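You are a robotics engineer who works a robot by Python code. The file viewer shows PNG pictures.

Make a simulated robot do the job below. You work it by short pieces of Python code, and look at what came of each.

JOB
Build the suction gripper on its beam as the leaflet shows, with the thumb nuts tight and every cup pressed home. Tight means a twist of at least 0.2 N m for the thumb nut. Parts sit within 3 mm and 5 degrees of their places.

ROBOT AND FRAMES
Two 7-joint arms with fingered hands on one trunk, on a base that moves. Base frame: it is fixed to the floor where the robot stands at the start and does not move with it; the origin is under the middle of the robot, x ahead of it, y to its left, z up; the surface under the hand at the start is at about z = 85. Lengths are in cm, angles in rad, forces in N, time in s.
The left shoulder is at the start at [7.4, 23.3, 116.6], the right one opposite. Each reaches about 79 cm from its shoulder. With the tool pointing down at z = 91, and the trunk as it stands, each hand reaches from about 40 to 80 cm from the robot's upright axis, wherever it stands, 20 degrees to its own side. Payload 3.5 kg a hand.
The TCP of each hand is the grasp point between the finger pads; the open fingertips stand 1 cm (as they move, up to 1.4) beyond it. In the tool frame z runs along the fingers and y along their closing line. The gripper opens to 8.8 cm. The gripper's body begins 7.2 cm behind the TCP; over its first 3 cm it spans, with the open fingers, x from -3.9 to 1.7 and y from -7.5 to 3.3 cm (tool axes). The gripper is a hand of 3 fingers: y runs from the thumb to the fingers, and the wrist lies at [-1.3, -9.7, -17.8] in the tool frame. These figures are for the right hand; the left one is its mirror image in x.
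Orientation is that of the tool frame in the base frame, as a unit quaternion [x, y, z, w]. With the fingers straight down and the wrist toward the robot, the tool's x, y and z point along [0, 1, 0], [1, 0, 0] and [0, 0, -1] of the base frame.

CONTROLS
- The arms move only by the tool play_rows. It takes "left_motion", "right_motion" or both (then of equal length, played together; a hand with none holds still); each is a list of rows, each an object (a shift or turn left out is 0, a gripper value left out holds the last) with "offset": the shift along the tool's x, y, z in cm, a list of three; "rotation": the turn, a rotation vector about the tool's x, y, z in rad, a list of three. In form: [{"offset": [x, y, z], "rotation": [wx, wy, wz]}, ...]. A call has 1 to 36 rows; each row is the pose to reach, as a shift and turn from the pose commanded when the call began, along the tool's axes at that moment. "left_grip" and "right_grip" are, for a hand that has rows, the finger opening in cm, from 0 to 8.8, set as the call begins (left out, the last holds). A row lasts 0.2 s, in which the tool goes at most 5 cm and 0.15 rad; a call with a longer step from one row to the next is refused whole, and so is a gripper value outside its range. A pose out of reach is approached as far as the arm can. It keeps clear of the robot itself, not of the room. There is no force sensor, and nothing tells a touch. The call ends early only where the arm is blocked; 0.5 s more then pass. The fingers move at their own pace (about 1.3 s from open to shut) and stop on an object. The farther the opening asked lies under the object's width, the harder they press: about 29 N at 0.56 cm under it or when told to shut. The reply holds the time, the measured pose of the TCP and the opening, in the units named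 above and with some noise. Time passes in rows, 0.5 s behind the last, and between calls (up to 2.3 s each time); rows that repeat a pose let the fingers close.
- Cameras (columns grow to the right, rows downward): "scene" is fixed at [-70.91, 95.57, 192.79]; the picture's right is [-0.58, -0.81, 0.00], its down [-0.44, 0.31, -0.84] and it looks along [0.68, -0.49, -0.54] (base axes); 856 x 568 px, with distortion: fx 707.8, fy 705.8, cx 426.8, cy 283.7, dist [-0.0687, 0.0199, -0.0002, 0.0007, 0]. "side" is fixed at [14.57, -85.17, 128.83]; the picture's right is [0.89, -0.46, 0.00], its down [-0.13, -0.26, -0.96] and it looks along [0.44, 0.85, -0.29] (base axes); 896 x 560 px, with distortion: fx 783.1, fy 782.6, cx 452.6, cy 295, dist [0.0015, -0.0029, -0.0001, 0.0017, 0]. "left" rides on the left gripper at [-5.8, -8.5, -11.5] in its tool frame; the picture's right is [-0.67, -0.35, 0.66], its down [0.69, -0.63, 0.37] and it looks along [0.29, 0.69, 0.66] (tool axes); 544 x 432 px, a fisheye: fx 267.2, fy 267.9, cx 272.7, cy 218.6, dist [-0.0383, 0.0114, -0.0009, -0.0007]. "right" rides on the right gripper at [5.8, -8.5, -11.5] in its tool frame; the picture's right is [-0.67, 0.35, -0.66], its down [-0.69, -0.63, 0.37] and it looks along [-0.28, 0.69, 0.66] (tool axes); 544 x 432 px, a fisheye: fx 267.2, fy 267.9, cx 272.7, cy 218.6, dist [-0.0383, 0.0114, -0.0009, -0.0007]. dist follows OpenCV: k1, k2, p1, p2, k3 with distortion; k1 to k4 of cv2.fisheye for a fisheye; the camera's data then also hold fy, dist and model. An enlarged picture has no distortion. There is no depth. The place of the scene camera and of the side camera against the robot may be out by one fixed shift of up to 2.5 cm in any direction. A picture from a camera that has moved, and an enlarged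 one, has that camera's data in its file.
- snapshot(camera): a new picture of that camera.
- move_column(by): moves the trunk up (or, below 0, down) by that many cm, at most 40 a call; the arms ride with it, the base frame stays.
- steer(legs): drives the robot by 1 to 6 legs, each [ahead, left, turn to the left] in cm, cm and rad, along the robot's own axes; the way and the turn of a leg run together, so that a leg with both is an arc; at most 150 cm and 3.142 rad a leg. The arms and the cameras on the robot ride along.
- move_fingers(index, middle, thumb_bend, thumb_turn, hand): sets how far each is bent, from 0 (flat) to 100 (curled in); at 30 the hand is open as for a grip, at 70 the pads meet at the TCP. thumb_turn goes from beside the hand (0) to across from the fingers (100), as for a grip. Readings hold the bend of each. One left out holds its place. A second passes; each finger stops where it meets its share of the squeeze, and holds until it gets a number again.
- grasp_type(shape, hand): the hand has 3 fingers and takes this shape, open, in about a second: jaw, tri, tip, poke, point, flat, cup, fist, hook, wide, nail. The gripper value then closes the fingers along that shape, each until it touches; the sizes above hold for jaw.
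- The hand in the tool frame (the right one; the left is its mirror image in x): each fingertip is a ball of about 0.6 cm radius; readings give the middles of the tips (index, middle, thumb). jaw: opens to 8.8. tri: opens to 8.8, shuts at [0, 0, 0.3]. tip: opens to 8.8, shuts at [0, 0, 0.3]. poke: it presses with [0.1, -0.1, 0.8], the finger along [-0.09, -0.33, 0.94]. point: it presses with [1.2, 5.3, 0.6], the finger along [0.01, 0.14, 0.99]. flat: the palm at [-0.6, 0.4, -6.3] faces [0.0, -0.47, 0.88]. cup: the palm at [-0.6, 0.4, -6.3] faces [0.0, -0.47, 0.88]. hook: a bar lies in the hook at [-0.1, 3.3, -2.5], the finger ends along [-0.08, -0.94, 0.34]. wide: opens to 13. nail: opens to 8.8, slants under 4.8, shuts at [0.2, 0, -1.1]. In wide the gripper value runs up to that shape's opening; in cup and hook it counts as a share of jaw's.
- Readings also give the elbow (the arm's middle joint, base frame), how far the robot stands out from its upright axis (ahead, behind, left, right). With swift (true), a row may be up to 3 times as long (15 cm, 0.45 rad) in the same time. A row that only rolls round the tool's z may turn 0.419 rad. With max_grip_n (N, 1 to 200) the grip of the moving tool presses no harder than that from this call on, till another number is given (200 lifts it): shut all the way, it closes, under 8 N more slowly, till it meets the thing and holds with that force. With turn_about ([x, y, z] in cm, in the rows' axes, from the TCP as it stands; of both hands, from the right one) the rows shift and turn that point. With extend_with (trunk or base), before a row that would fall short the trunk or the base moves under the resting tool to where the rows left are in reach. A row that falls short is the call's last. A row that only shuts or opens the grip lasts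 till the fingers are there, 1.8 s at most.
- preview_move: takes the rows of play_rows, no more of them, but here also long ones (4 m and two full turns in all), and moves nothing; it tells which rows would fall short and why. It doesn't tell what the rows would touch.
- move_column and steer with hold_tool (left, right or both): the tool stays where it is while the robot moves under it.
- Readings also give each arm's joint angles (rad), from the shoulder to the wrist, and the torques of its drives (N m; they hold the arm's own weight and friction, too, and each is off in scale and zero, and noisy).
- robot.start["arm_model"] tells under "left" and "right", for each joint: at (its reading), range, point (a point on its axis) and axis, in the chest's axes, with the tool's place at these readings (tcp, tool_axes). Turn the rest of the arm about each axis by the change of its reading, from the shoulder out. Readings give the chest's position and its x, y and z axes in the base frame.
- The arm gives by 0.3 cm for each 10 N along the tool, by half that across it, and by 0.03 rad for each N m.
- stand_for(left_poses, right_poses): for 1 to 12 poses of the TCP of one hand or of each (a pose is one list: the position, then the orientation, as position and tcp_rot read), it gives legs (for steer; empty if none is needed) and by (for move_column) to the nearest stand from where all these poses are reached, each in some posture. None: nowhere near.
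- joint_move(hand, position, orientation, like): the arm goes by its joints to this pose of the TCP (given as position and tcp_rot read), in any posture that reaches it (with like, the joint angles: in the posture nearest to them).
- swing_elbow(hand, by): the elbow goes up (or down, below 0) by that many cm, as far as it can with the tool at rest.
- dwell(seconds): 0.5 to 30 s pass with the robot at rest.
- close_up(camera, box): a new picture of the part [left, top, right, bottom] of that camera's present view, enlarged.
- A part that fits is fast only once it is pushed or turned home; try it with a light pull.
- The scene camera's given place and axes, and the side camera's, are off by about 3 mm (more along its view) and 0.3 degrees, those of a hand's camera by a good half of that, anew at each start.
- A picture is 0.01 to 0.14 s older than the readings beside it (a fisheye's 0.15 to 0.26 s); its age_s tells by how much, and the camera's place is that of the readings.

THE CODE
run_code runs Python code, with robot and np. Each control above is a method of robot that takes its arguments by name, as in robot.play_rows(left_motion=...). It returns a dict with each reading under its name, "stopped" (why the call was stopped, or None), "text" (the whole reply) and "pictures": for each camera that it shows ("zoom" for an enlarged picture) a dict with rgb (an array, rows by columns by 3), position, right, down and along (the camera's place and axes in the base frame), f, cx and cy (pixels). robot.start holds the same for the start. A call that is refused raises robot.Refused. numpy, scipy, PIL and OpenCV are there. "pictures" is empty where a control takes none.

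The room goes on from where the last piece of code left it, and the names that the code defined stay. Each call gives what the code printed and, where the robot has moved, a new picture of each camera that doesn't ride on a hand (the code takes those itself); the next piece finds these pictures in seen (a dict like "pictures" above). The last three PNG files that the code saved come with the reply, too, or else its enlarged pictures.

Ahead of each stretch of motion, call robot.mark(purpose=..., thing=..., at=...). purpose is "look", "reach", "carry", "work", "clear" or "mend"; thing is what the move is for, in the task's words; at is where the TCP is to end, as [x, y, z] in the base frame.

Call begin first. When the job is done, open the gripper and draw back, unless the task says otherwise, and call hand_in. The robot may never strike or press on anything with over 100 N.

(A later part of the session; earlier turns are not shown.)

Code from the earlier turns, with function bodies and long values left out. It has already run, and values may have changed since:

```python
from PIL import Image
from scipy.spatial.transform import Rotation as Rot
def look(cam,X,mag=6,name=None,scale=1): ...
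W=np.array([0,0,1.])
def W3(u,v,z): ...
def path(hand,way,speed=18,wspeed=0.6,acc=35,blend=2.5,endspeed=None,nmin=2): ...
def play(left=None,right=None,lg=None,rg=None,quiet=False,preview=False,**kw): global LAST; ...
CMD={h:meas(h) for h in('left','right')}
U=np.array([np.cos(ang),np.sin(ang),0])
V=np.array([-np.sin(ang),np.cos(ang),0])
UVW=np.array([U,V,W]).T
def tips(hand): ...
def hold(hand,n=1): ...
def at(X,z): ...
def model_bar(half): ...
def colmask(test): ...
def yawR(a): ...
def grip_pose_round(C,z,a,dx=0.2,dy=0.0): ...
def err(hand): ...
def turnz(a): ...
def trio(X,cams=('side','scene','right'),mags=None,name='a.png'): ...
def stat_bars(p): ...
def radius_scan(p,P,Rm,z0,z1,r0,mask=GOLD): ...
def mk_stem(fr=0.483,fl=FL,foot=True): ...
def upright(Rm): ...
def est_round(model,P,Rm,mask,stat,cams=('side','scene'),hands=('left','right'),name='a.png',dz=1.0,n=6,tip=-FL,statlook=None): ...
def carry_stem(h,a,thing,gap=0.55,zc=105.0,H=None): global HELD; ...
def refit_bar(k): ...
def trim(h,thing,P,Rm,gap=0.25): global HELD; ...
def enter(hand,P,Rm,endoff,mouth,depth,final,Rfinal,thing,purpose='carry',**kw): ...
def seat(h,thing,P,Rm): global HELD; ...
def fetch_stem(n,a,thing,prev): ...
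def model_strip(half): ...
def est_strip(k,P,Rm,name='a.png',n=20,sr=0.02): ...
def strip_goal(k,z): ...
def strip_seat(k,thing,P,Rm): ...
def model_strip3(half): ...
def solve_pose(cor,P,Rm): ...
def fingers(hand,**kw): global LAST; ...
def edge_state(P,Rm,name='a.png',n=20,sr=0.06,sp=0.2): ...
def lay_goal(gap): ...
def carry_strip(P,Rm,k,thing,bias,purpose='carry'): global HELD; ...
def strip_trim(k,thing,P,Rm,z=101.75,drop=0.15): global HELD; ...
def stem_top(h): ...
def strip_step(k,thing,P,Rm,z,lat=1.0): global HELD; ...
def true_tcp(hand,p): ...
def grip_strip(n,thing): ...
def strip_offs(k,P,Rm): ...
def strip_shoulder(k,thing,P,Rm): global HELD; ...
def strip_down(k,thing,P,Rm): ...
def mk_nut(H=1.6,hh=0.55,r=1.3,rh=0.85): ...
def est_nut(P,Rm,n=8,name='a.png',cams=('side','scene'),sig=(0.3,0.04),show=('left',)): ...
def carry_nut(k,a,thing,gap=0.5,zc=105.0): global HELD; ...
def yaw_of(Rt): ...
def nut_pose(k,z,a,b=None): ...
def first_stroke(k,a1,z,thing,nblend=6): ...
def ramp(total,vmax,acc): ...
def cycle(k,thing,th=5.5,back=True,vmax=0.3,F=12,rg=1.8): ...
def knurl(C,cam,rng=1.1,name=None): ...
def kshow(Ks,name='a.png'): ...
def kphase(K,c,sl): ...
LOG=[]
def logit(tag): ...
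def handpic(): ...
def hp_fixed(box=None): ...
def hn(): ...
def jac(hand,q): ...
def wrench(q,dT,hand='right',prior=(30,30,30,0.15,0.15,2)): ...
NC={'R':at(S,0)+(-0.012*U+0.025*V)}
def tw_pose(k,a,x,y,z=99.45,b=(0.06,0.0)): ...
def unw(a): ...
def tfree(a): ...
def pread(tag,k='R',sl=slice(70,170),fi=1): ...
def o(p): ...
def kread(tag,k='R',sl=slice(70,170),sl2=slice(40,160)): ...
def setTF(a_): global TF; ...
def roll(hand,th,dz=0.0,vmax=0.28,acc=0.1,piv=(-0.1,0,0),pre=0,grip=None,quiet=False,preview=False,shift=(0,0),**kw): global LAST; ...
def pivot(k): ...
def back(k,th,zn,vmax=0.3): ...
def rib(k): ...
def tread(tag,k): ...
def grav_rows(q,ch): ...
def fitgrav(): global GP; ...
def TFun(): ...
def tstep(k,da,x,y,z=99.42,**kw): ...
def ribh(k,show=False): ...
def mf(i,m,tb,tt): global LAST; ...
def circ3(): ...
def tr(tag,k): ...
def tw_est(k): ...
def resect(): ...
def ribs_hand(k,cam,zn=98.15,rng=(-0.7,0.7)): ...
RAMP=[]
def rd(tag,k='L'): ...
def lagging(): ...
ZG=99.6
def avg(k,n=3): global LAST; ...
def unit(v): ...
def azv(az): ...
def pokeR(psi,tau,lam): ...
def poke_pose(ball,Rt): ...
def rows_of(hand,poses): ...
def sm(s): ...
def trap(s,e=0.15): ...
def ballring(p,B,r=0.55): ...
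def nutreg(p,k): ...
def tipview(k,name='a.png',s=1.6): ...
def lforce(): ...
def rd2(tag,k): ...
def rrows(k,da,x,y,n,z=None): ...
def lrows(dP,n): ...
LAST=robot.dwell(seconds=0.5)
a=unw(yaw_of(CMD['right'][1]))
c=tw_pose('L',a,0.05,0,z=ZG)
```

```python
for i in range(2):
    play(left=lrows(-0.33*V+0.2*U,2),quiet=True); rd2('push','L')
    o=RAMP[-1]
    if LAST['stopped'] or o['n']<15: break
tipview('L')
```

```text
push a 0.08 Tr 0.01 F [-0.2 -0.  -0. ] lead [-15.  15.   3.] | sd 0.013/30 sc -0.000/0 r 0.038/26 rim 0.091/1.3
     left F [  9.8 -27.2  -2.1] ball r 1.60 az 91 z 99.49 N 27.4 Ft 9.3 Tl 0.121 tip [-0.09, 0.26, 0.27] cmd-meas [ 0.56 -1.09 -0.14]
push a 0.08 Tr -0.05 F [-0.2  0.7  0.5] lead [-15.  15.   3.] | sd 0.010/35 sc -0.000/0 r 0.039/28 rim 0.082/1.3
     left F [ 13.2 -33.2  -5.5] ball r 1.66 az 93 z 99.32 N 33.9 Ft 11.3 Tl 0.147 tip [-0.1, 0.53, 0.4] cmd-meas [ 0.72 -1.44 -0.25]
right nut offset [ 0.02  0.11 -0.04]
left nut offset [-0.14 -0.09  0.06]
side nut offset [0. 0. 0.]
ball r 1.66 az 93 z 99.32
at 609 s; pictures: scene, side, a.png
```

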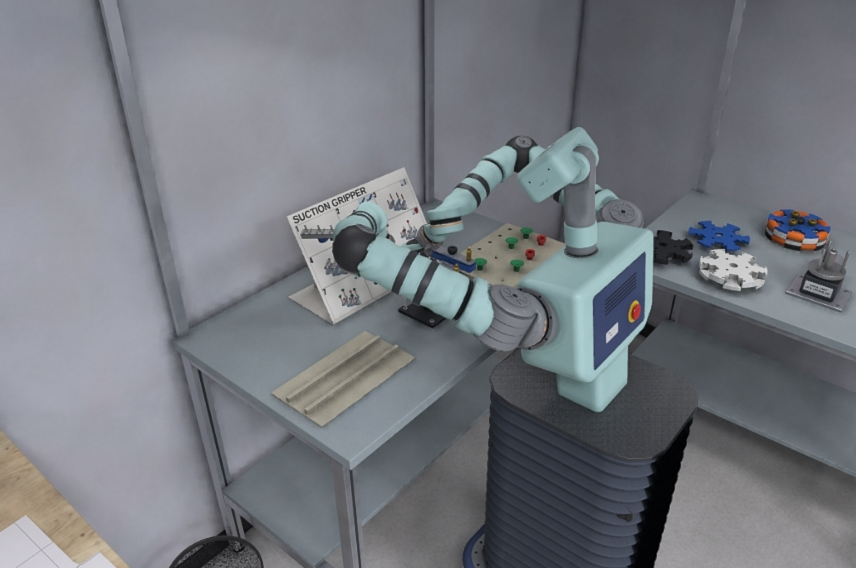

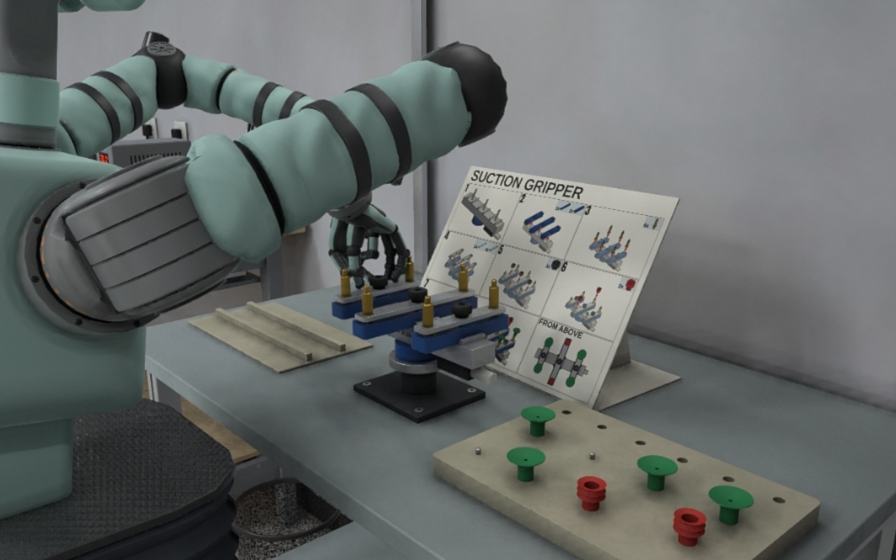

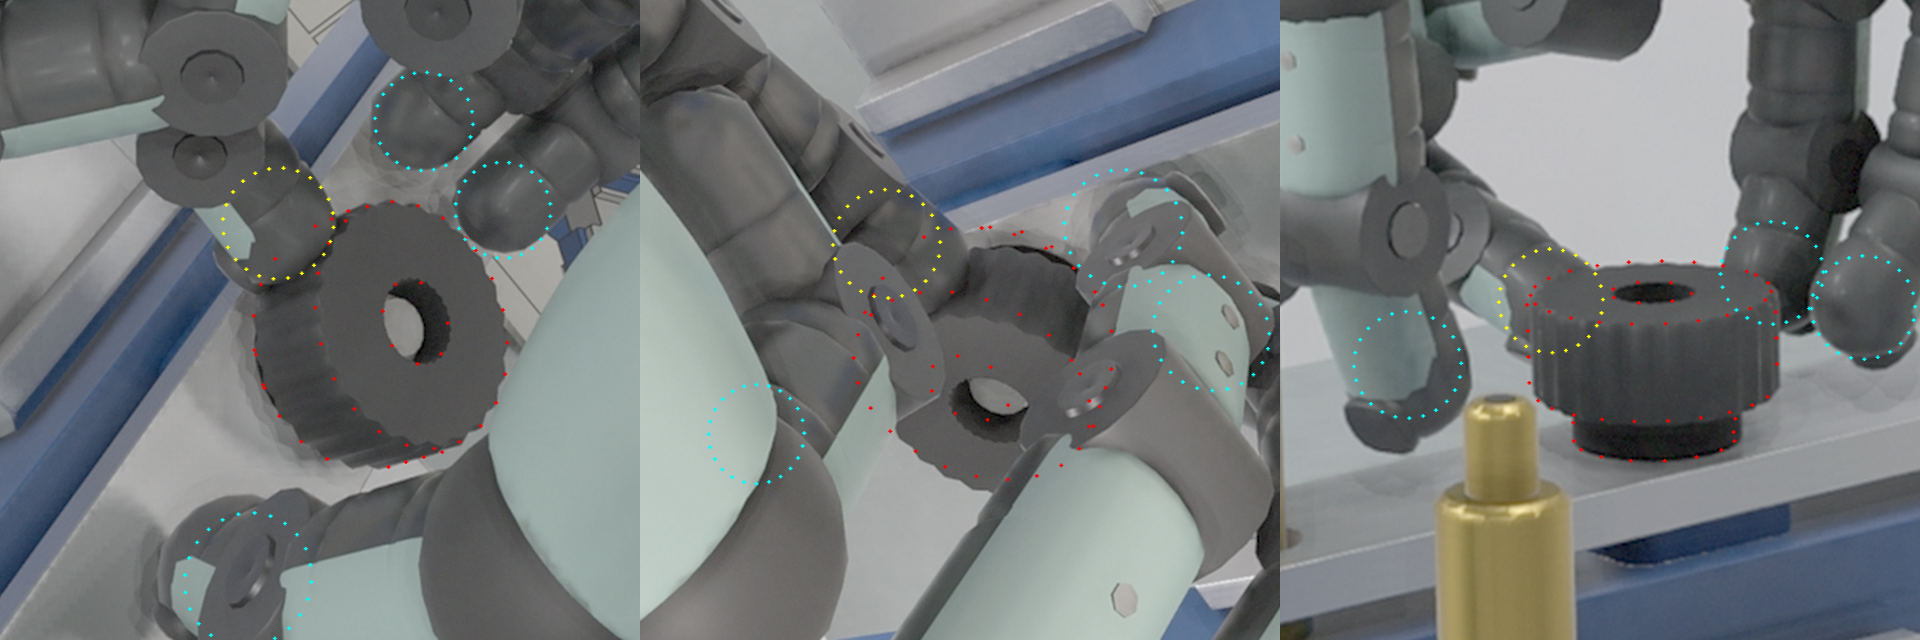

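```python
robot.mark(purpose='work',thing='left thumb nut',at=CMD['right'][0].tolist())
play(right=rrows('L',-0.22,0.08,0,2),left=lrows(0.22*W,2),rg=3.4,quiet=True)
play(right=hold('right'),rg=0,max_grip_n=20,quiet=True); rd2('grip','L')
for i in range(3):
    play(right=rrows('L',0.131,0.05-0.03*i,0,2),quiet=True); rd2('s','L'); o=RAMP[-1]
    if LAST['stopped'] or o['n']<20 or abs(o['lead'][2][2])>25: break
tipview('L')
```

```text
grip a 0.29 Tr -0.14 F [-6.   1.4  0.3] lead [-35.  25.  17.] | sd -0.027/7 sc -0.000/0 r 0.002/8 rim 0.066/1.1
     left F [  9.9 -29.2  -1.2] ball r 1.50 az 94 z 99.44 N 29.9 Ft 7.7 Tl 0.100 tip [-0.08, 0.6, 0.43] cmd-meas [ 0.69 -1.27 -0.21]
s a 0.18 Tr 0.14 F [-8.2  2.4 -0.6] lead [-39.  23.   9.] | sd -0.022/18 sc -0.000/0 r -0.032/13 rim 0.015/2.0
     left F [  9.3 -29.3  -1.6] ball r 1.49 az 94 z 99.44 N 29.8 Ft 7.5 Tl 0.097 tip [-0.08, 0.6, 0.43] cmd-meas [ 0.67 -1.26 -0.21]
s a 0.04 Tr 0.12 F [-8.3  2.5  0.6] lead [-35.  26.   1.] | sd -0.017/19 sc -0.000/0 r -0.031/15 rim 0.038/1.4
     left F [ 10.1 -29.5  -2.9] ball r 1.56 az 93 z 99.49 N 29.9 Ft 8.7 Tl 0.113 tip [-0.09, 0.63, 0.36] cmd-meas [ 0.65 -1.26 -0.24]
s a -0.09 Tr 0.20 F [-8.6  3.   2.3] lead [-36.  27.  -4.] | sd -0.025/36 sc -0.000/0 r 0.005/20 rim 0.018/1.2
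     left F [  8.9 -29.1  -2.2] ball r 1.56 az 92 z 99.49 N 29.4 Ft 7.6 Tl 0.099 tip [-0.09, 0.63, 0.36] cmd-meas [ 0.64 -1.26 -0.24]
right nut offset [-0.2   0.03  0.06]
left nut offset [0.29 0.06 0.06]
side nut offset [0. 0. 0.]
ball r 1.56 az 92 z 99.49
at 614 s; pictures: scene, side, a.png
```

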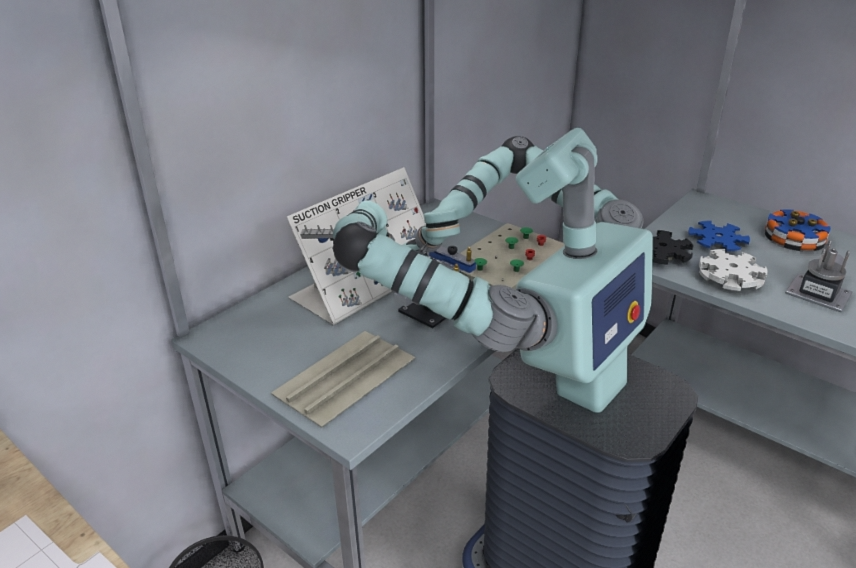

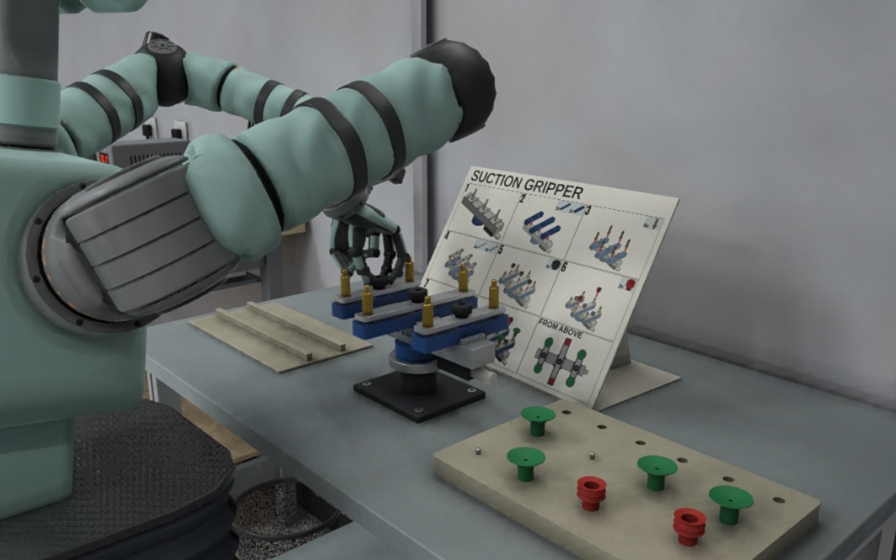

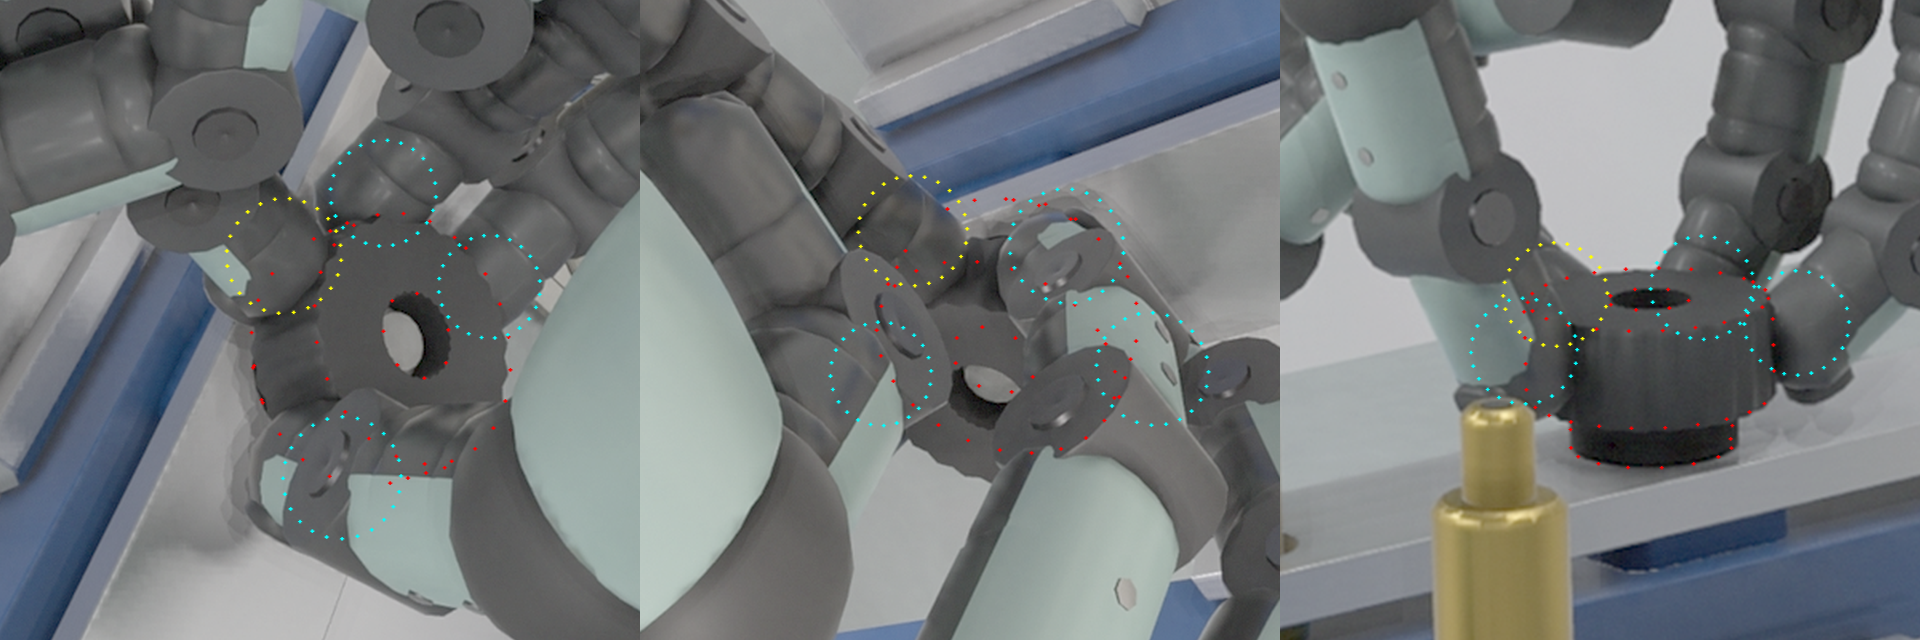

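```python
play(left=lrows(-0.22*V+0.3*U,2),quiet=True); rd2('push','L')
o=RAMP[-1]
if not LAST['stopped'] and o['n']>20 and abs(o['lead'][2][2])<25:
    play(right=rrows('L',0.1,-0.03,0,2),quiet=True); rd2('s','L')
    LAST=robot.dwell(seconds=0.5); rd2('hold','L')
tipview('L')
```

```text
push a -0.09 Tr 0.10 F [-6.6  1.3  2.2] lead [-36.  27.   4.] | sd -0.115/36 sc -0.000/0 r -0.051/19 rim -0.053/1.3
     left F [ 13.7 -34.9  -5.9] ball r 1.43 az 86 z 99.44 N 33.9 Ft 16.0 Tl 0.208 tip [0.01, 0.72, 0.52] cmd-meas [ 0.65 -1.45 -0.32]
s a -0.19 Tr 0.23 F [-5.7  0.9 -0.8] lead [-36.  27.  11.] | sd 0.067/50 sc -0.000/0 r 0.097/26 rim 0.110/1.4
     left F [ 11.6 -34.5  -5.3] ball r 1.43 az 84 z 99.38 N 33.1 Ft 15.2 Tl 0.198 tip [0.01, 0.72, 0.52] cmd-meas [ 0.59 -1.44 -0.26]
hold a -0.19 Tr 0.16 F [-5.5  1.1 -0.8] lead [-36.  27.  11.] | sd 0.053/44 sc -0.000/0 r 0.086/25 rim 0.103/1.0
     left F [ 11.1 -34.9  -5.5] ball r 1.43 az 83 z 99.38 N 33.3 Ft 15.3 Tl 0.199 tip [0.01, 0.72, 0.52] cmd-meas [ 0.57 -1.44 -0.26]
right nut offset [-0.1   0.03  0.07]
left nut offset [ 0.11  0.17 -0.11]
side nut offset [0. 0. 0.]
ball r 1.43 az 83 z 99.38
at 616 s; pictures: scene, side, a.png
```

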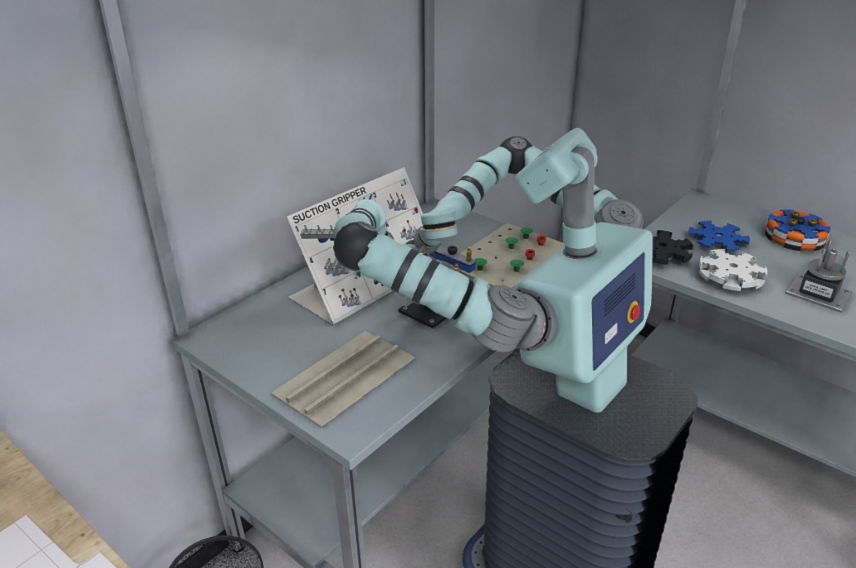

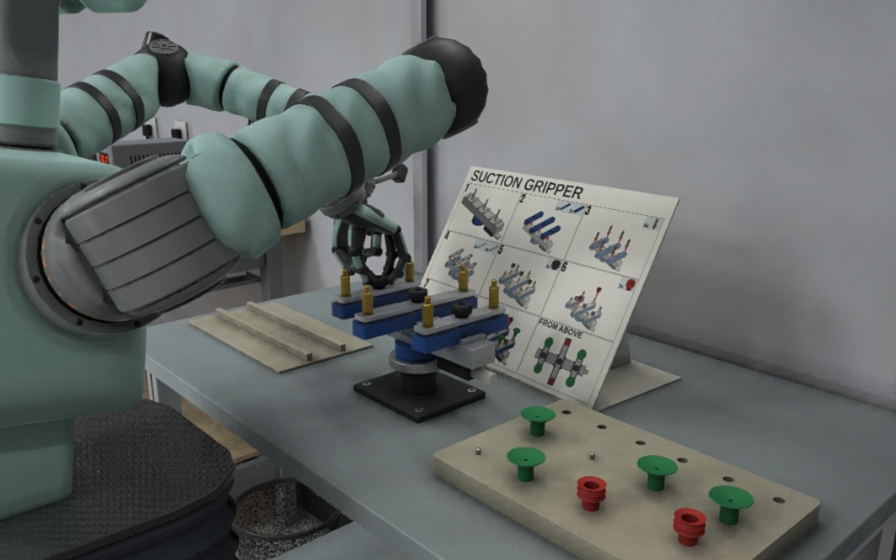

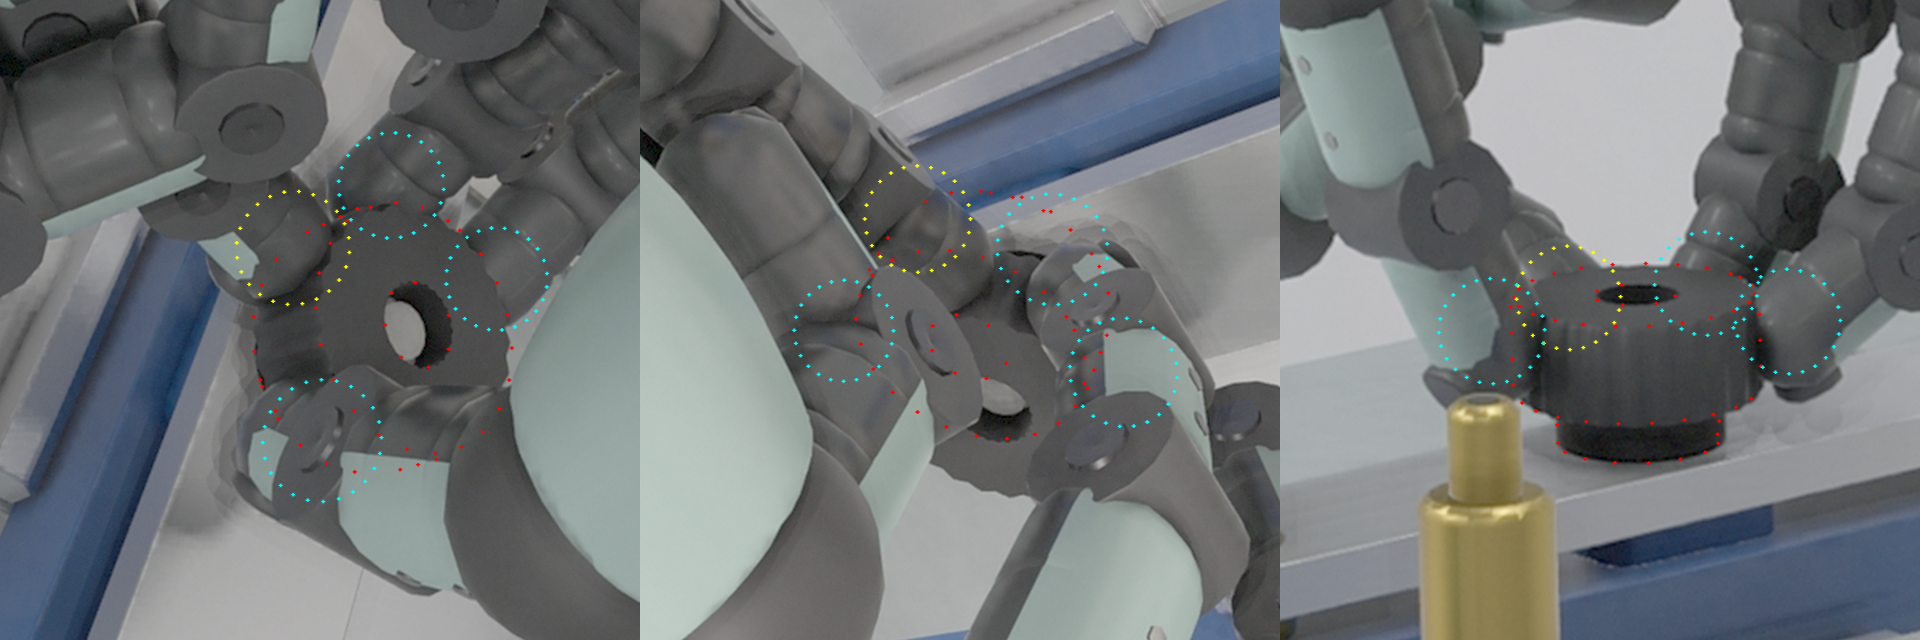

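```python
FT=np.array([-0.2,0.17,0.27])
def both_to(k0,k,psi,tau,azc,a1,zl=103.2):
    """let go of nut k0 and stand both hands by nut k"""
    Pl,Rl=CMD['left']; B0=Pl+Rl@FT; d0=(tips('left')[0]-at(NC[k0],0))@UVW; az0=np.arctan2(d0[1],d0[0])
    Bf=at(NC[k0],99.45)+azv(az0)*2.0; Bs=at(NC[k0],99.9)+azv(az0+0.1)*3.0
    a=unw(yaw_of(CMD['right'][1])); c=tw_pose(k0,a+0.08,0.05,0,z=ZG)
    robot.mark(purpose='clear',thing={'L':'left','M':'middle','R':'right'}[k0]+' thumb nut',at=c[0].tolist())
    play(left=[poke_pose(B0+(Bf-B0)*u,Rl) for u in(0.3,0.65,1.0)]+[poke_pose(Bs,Rl)],right=[tw_pose(k0,a+0.08*u,0.05,0,z=ZG) for u in(0.5,1,1,1)],rg=3.6,quiet=True)
    print('after release',rib(k0),ribh(k0))
    if k is None: return
    Rn=pokeR(psi,tau,np.radians(25)); Bn=at(NC[k],99.35)+azv(azc)*2.9; Pn=poke_pose(Bn,Rn)[0]; Pl,Rl=CMD['left']
    G,Rg=tw_pose(k,a1,0.08,0,z=ZG); Pr,Rr=CMD['right']
    pl=path('left',[(at(Pl,zl+0.5),None,2.0),(at(Pn,zl+0.5),Rn,2.0),(Pn,Rn)],speed=9,acc=20,endspeed=8)
    pr=path('right',[(at(Pr,zl),Rr,2.0),(at(G,zl),Rg,2.0),(G,Rg)],speed=9,acc=20,endspeed=8)
    r=play(left=pl,right=pr,preview=True); assert 'every row' in r['text']
    robot.mark(purpose='reach',thing={'L':'left','M':'middle','R':'right'}[k]+' thumb nut',at=G.tolist())
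    play(left=pl,right=pr)
both_to('L','M',np.radians(76),np.radians(23),np.radians(74),-0.03)
LB=[np.array(LAST['left_joint torques'])]; rd2('free','M'); tipview('M')
Image.fromarray(np.hstack([look('side',W3(1,5,100),6)['rgb'][8:552],look('right',W3(1,6,99.5),2.2)['rgb']])).save('b.png')
```

```text
after release {'scene': (np.float64(-0.0), 0), 'side': (np.float64(0.071), 48)} (0.126, 1.6)
12 rows: left hand would fall short: row 3, 4, 5, 6, 7, 8 (row 3: joint 5, 7 at its end (1 is at the shoulder); short by 1.0 cm and 0.035 rad; another posture of the arm reaches the last pose; with extend_with the robot looks for a place from which the rows are in reach)
left fingertips at the last pose, as now bent (base frame): [[56.5, 8.1, 99.6], [55.8, 11.0, 102.8], [56.9, 10.8, 102.0]]
right fingertips at the last pose, as now bent (base frame): [[58.6, 6.4, 99.4], [59.0, 5.1, 99.4], [54.0, 4.8, 99.5]]
Traceback (most recent call last):
  File "code198", line 18, in <module>
    both_to('L','M',np.radians(76),np.radians(23),np.radians(74),-0.03)
    ~~~~~~~^^^^^^^^^^^^^^^^^^^^^^^^^^^^^^^^^^^^^^^^^^^^^^^^^^^^^^^^^^^^
  File "code198", line 15, in both_to
    r=play(left=pl,right=pr,preview=True); assert 'every row' in r['text']
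                                                  ^^^^^^^^^^^^^^^^^^^^^^^^
AssertionError
at 618 s; pictures: scene, side, 3051_zoom.png, 3053_zoom.png, 3055_zoom.png
```

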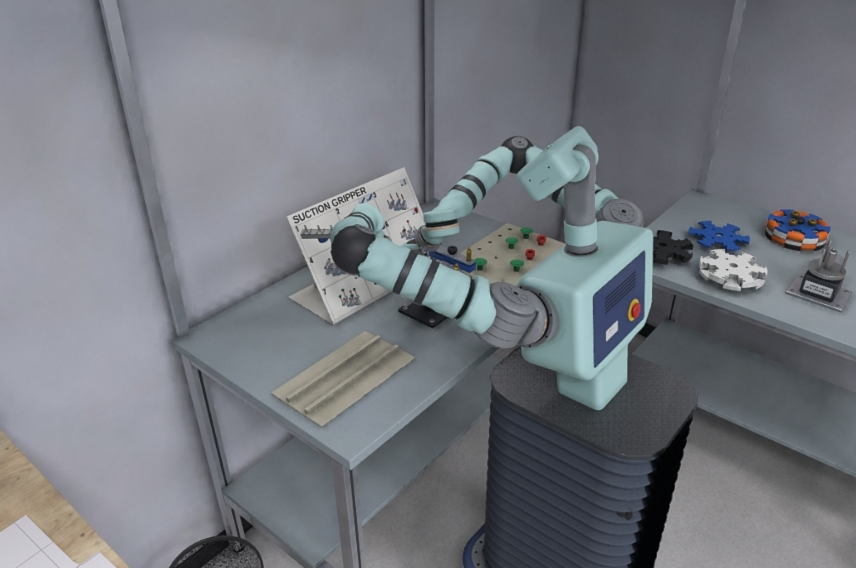

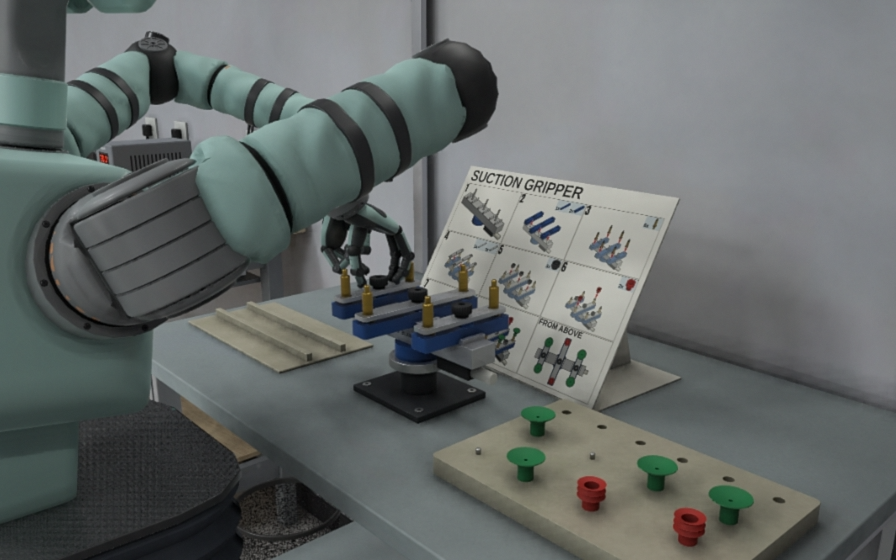

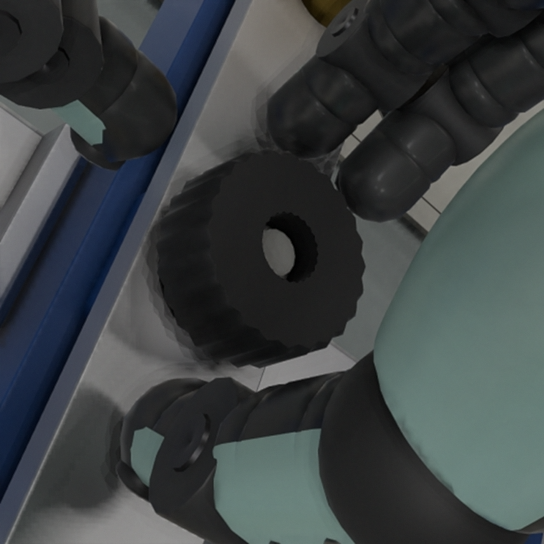

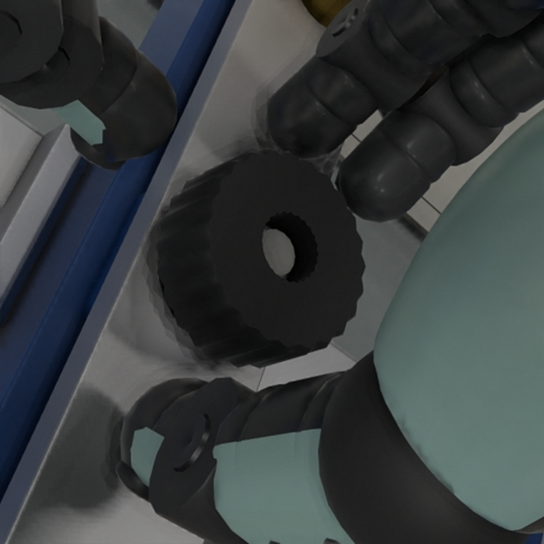

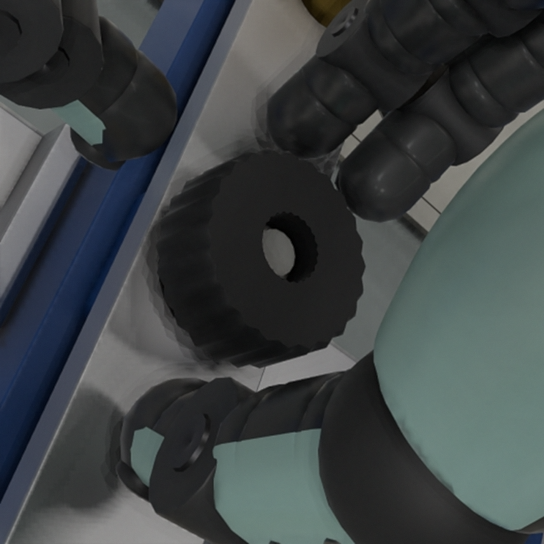

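```python
print([ (j['range'] if isinstance(j,dict) else j) for j in (robot.start['arm_model']['left']['joints'] if 'joints' in robot.start['arm_model']['left'] else [])], LAST['left_joint angles'])
def plan_to(k,psi,tau,lam,azc,a1,zl=103.2,early=0.6):
    Rn=pokeR(psi,tau,lam); Bn=at(NC[k],99.35)+azv(azc)*2.9; Pn=poke_pose(Bn,Rn)[0]; Pl,Rl=CMD['left']
    Rm_=Rot.from_rotvec(Rot.from_matrix(Rn@Rl.T).as_rotvec()*early).as_matrix()@Rl
    G,Rg=tw_pose(k,a1,0.08,0,z=ZG); Pr,Rr=CMD['right']
    pl=path('left',[(at(Pl,zl+0.5),Rm_,2.0),(at(Pn,zl+0.5),Rn,2.0),(Pn,Rn)],speed=9,acc=20,endspeed=8)
    pr=path('right',[(at(Pr,zl),Rr,2.0),(at(G,zl),Rg,2.0),(G,Rg)],speed=9,acc=20,endspeed=8)
    return pl,pr,G
for psi,tau,lam,e in ((76,23,25,0.8),(76,23,15,0.8),(76,23,5,0.8),(76,23,35,0.8),(70,26,15,0.8)):
    pl,pr,G=plan_to('M',np.radians(psi),np.radians(tau),np.radians(lam),np.radians(74),-0.03,early=e); print(psi,tau,lam,e,end=' '); r=robot.preview_move(left_motion=rows_of('left',pl)); print(r['text'][:200].split('\n')[0])
```

```text
[] [2.039, 1.014, -1.871, 1.696, 2.819, -1.325, 3.002]
76 23 25 0.8 left hand would fall short: row 3, 4, 5, 6, 7, 8 (row 3: joint 5, 7 at its end (1 is at the shoulder); short by 0.7 cm and 0.035 rad; another posture of the arm reaches the last pose; with extend_with
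76 23 15 0.8 every row is in reach
76 23 5 0.8 every row is in reach
76 23 35 0.8 left hand would fall short: row 2, 3, 4, 5, 6, 7, 8, 9, 10, 11, 12 (row 2: joint 5, 7 at its end (1 is at the shoulder); short by 1.0 cm and 0.07 rad; another posture of the arm reaches the last pose;
70 26 15 0.8 every row is in reach
at 618 s; pictures: scene, side
```

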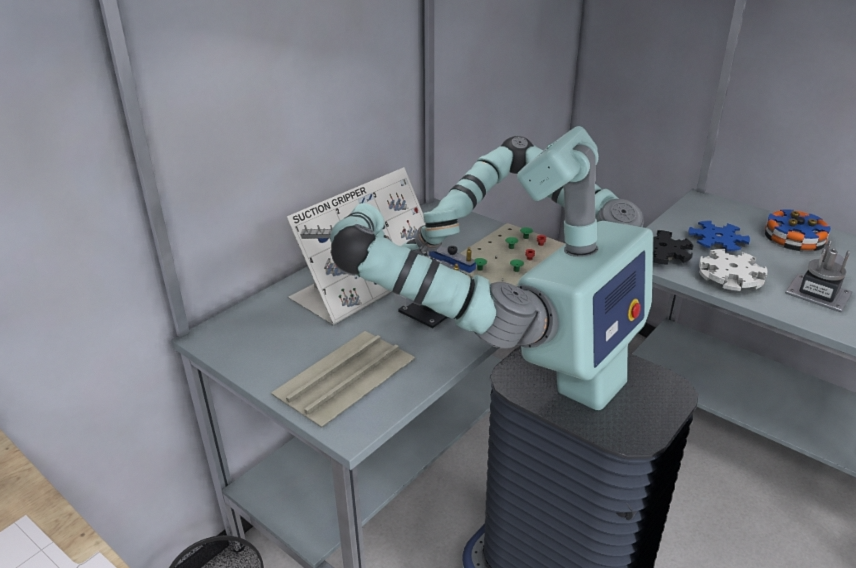

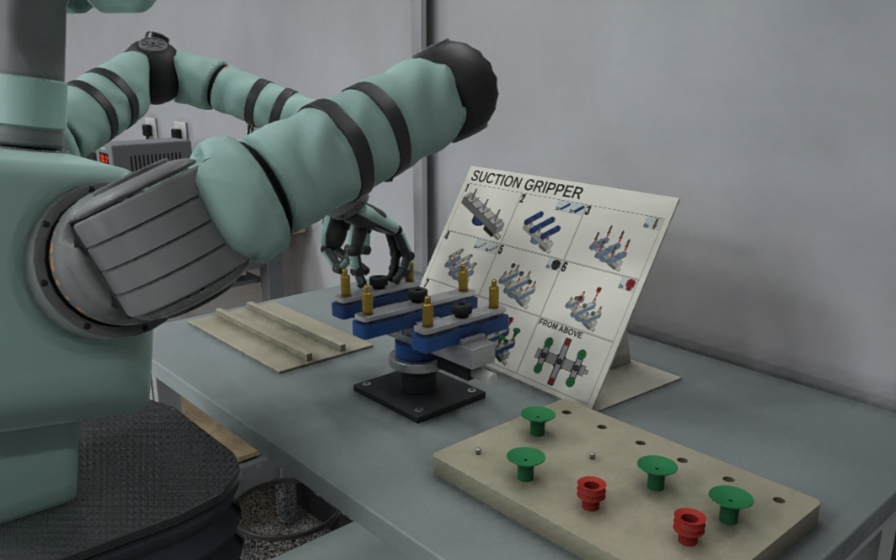

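```python
pl,pr,G=plan_to('M',np.radians(76),np.radians(25),np.radians(17),np.radians(77),-0.1,early=0.8)
r=play(left=pl,right=pr,preview=True); assert 'every row' in r['text']
robot.mark(purpose='reach',thing='middle thumb nut',at=G.tolist())
play(left=pl,right=pr)
LB=[np.array(LAST['left_joint torques'])]; rd2('free','M'); tipview('M')
Image.fromarray(np.hstack([look('side',W3(1,5,101),5)['rgb'][8:552],look('right',W3(1,6,99.5),2.2)['rgb']])).save('b.png')
```

```text
13 rows: every row is in reach
left fingertips at the last pose, as now bent (base frame): [[56.3, 8.1, 99.7], [55.4, 10.9, 102.8], [56.6, 10.7, 102.2]]
right fingertips at the last pose, as now bent (base frame): [[58.6, 6.3, 99.4], [59.0, 4.9, 99.4], [54.0, 5.0, 99.5]]
left loc [ 0.317  2.584 99.95 ] meas-cmd [-0.176 -0.348  0.257] rot [0.004 0.002 0.001] open 0.01 tips [[-0.2, 0.0, 0.19], [0.66, -0.26, -4.04], [-0.48, -0.25, -3.4]] q [2.077, 0.688, -1.812, 1.491, 2.744, -1.44, 2.932]
right loc [ 0.009  0.09  99.54 ] meas-cmd [ 0.091 -0.01  -0.06 ] rot [-0.001  0.002  0.004] open 3.69 tips [[0.49, 2.29, 0.24], [-0.9, 2.35, 0.38], [-0.05, -2.55, 0.18]] q [1.991, 0.81, -1.616, 2.037, -2.464, 1.634, -1.796]
free a -0.10 Tr 0.05 F [ 0.  -0.4 -0.6] lead [-19.  14.   6.] | sd 0.062/14 sc -0.011/4 r 0.071/24 rim 0.082/1.5
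     left F [0. 0. 0.] ball r 2.47 az 78 z 99.78 N -0.0 Ft 0.0 Tl 0.000 tip [-0.2, 0.0, 0.19] cmd-meas [ 0.18  0.35 -0.26]
right nut offset [ 0.05 -0.11 -0.07]
left nut offset [-0.14  0.01 -0.04]
side nut offset [0. 0. 0.]
ball r 2.47 az 78 z 99.78
at 622 s; pictures: scene, side, a.png, b.png
```

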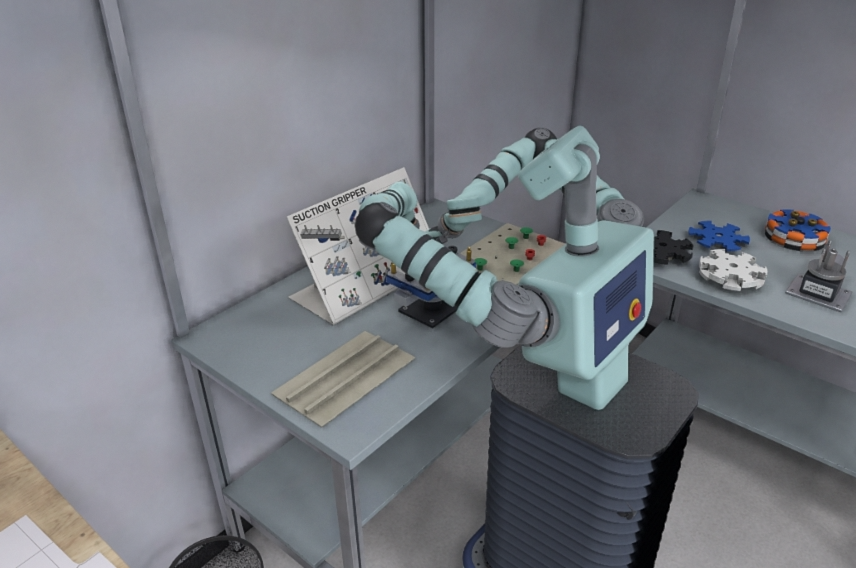

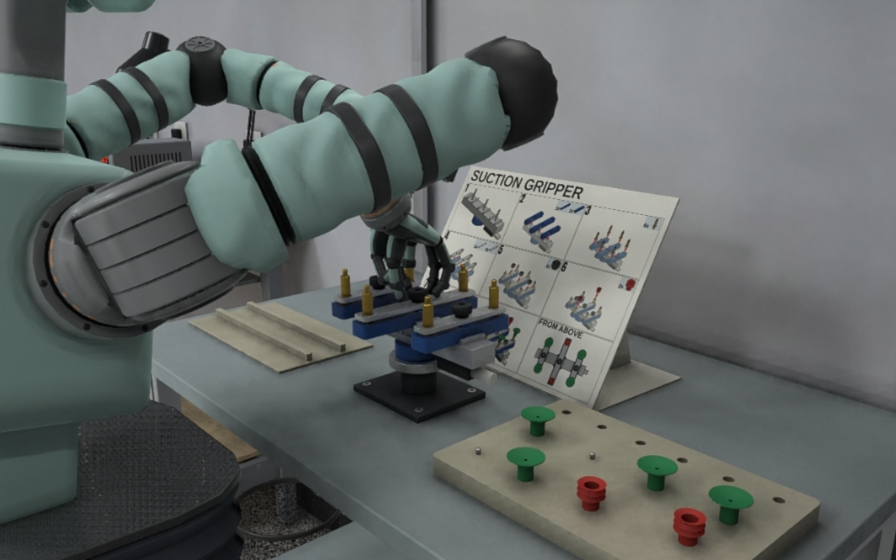

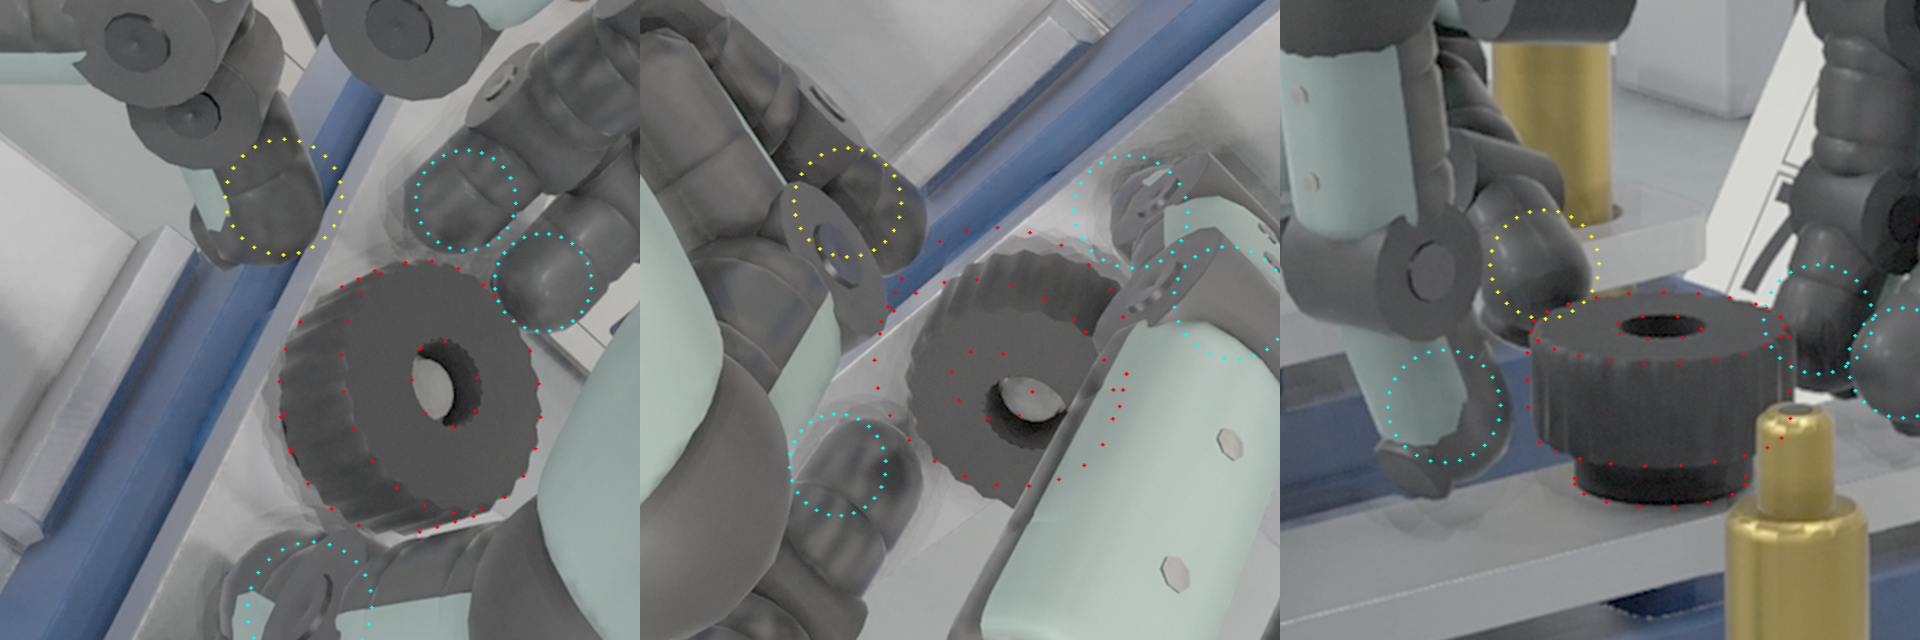

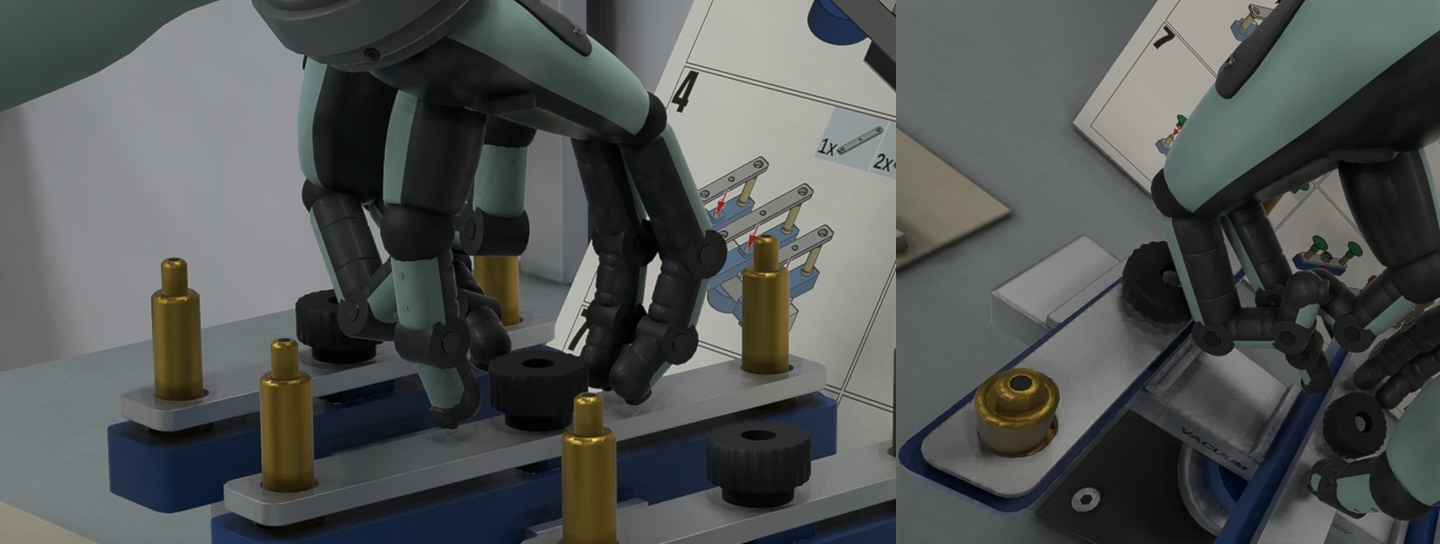

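```python
print(LAST['left_joint torques'],LAST['left_joint angles'])
g=lambda p:(255*(p['rgb']/255.)**0.55).astype(np.uint8)
X_=at(NC['L'],99.7)-1.2*V
Image.fromarray(np.hstack([g(look('side',X_,6))[8:552,176:720],g(look('right',X_,6)),g(look('left',X_,5))])).save('a.png')
Image.fromarray(g(look('scene',X_,6))).save('b.png')
```

```text
[12.59, 3.68, 2.89, -3.87, -0.29, -0.52, 0.08] [2.077, 0.688, -1.812, 1.491, 2.744, -1.44, 2.932]
at 622 s; pictures: a.png, b.png
```

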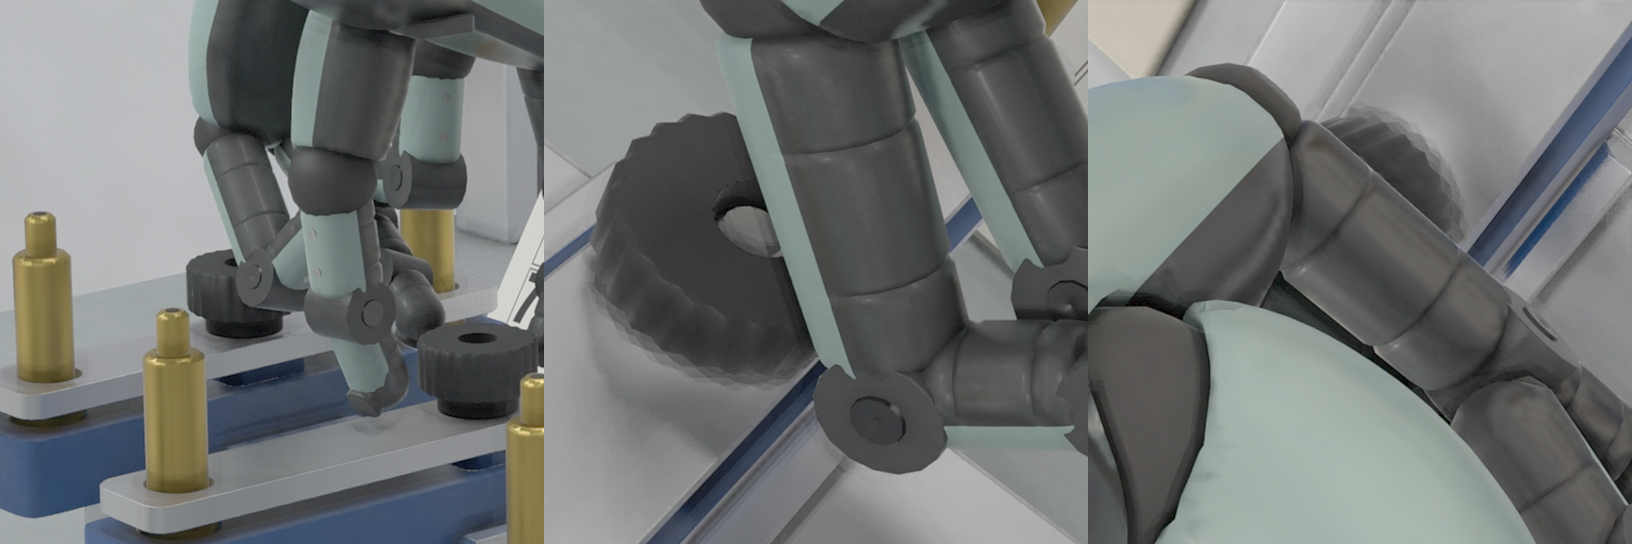

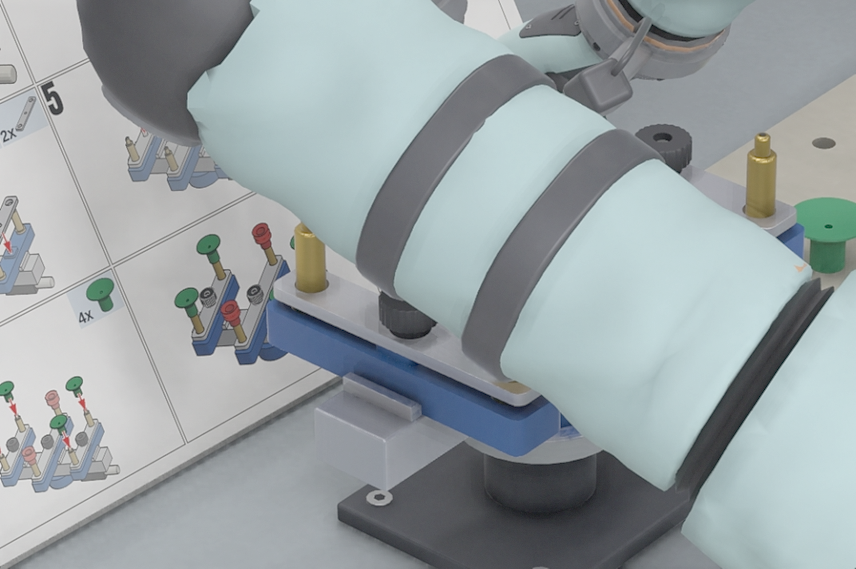

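```python
Rn=pokeR(np.radians(75),np.radians(30),np.radians(17)); Bn=at(NC['M'],99.42)+azv(np.radians(76))*2.15
robot.mark(purpose='reach',thing='middle thumb nut',at=poke_pose(Bn,Rn)[0].tolist())
Pl,Rl=CMD['left']; B0=Pl+Rl@FT; v=Rot.from_matrix(Rn@Rl.T).as_rotvec()
play(left=[poke_pose(B0+(Bn-B0)*u,Rot.from_rotvec(v*u).as_matrix()@Rl) for u in(0.4,0.8,1.0)])
print(LAST['left_joint torques']); LB=[np.array(LAST['left_joint torques'])]; rd2('free','M'); tipview('M')
Image.fromarray(np.hstack([g(look('side',X_,6))[8:552,176:720],g(look('right',X_,6))])).save('b.png')
```

```text
left loc [ 0.224  2.154 99.92 ] meas-cmd [-0.13  -0.012  0.154] rot [ 0.    -0.001  0.001] open 0.01 tips [[-0.2, 0.0, 0.19], [0.68, -0.29, -3.89], [-0.52, -0.1, -3.55]] q [2.121, 0.628, -1.84, 1.461, 2.744, -1.487, 2.979]
[14.21, 4.76, 5.2, -4.57, 0.14, 0.0, 0.06]
free a -0.10 Tr -0.07 F [0.1 0.6 0.6] lead [-19.  14.   6.] | sd 0.059/7 sc -0.054/7 r 0.058/33 rim 0.123/1.3
     left F [0. 0. 0.] ball r 2.04 az 78 z 99.74 N -0.0 Ft 0.0 Tl 0.000 tip [-0.2, 0.0, 0.19] cmd-meas [ 0.13  0.01 -0.15]
right nut offset [-0.13 -0.07  0.  ]
left nut offset [ 0.2  -0.   -0.09]
side nut offset [0. 0. 0.]
ball r 2.04 az 78 z 99.74
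at 623 s; pictures: scene, side, a.png, b.png
```

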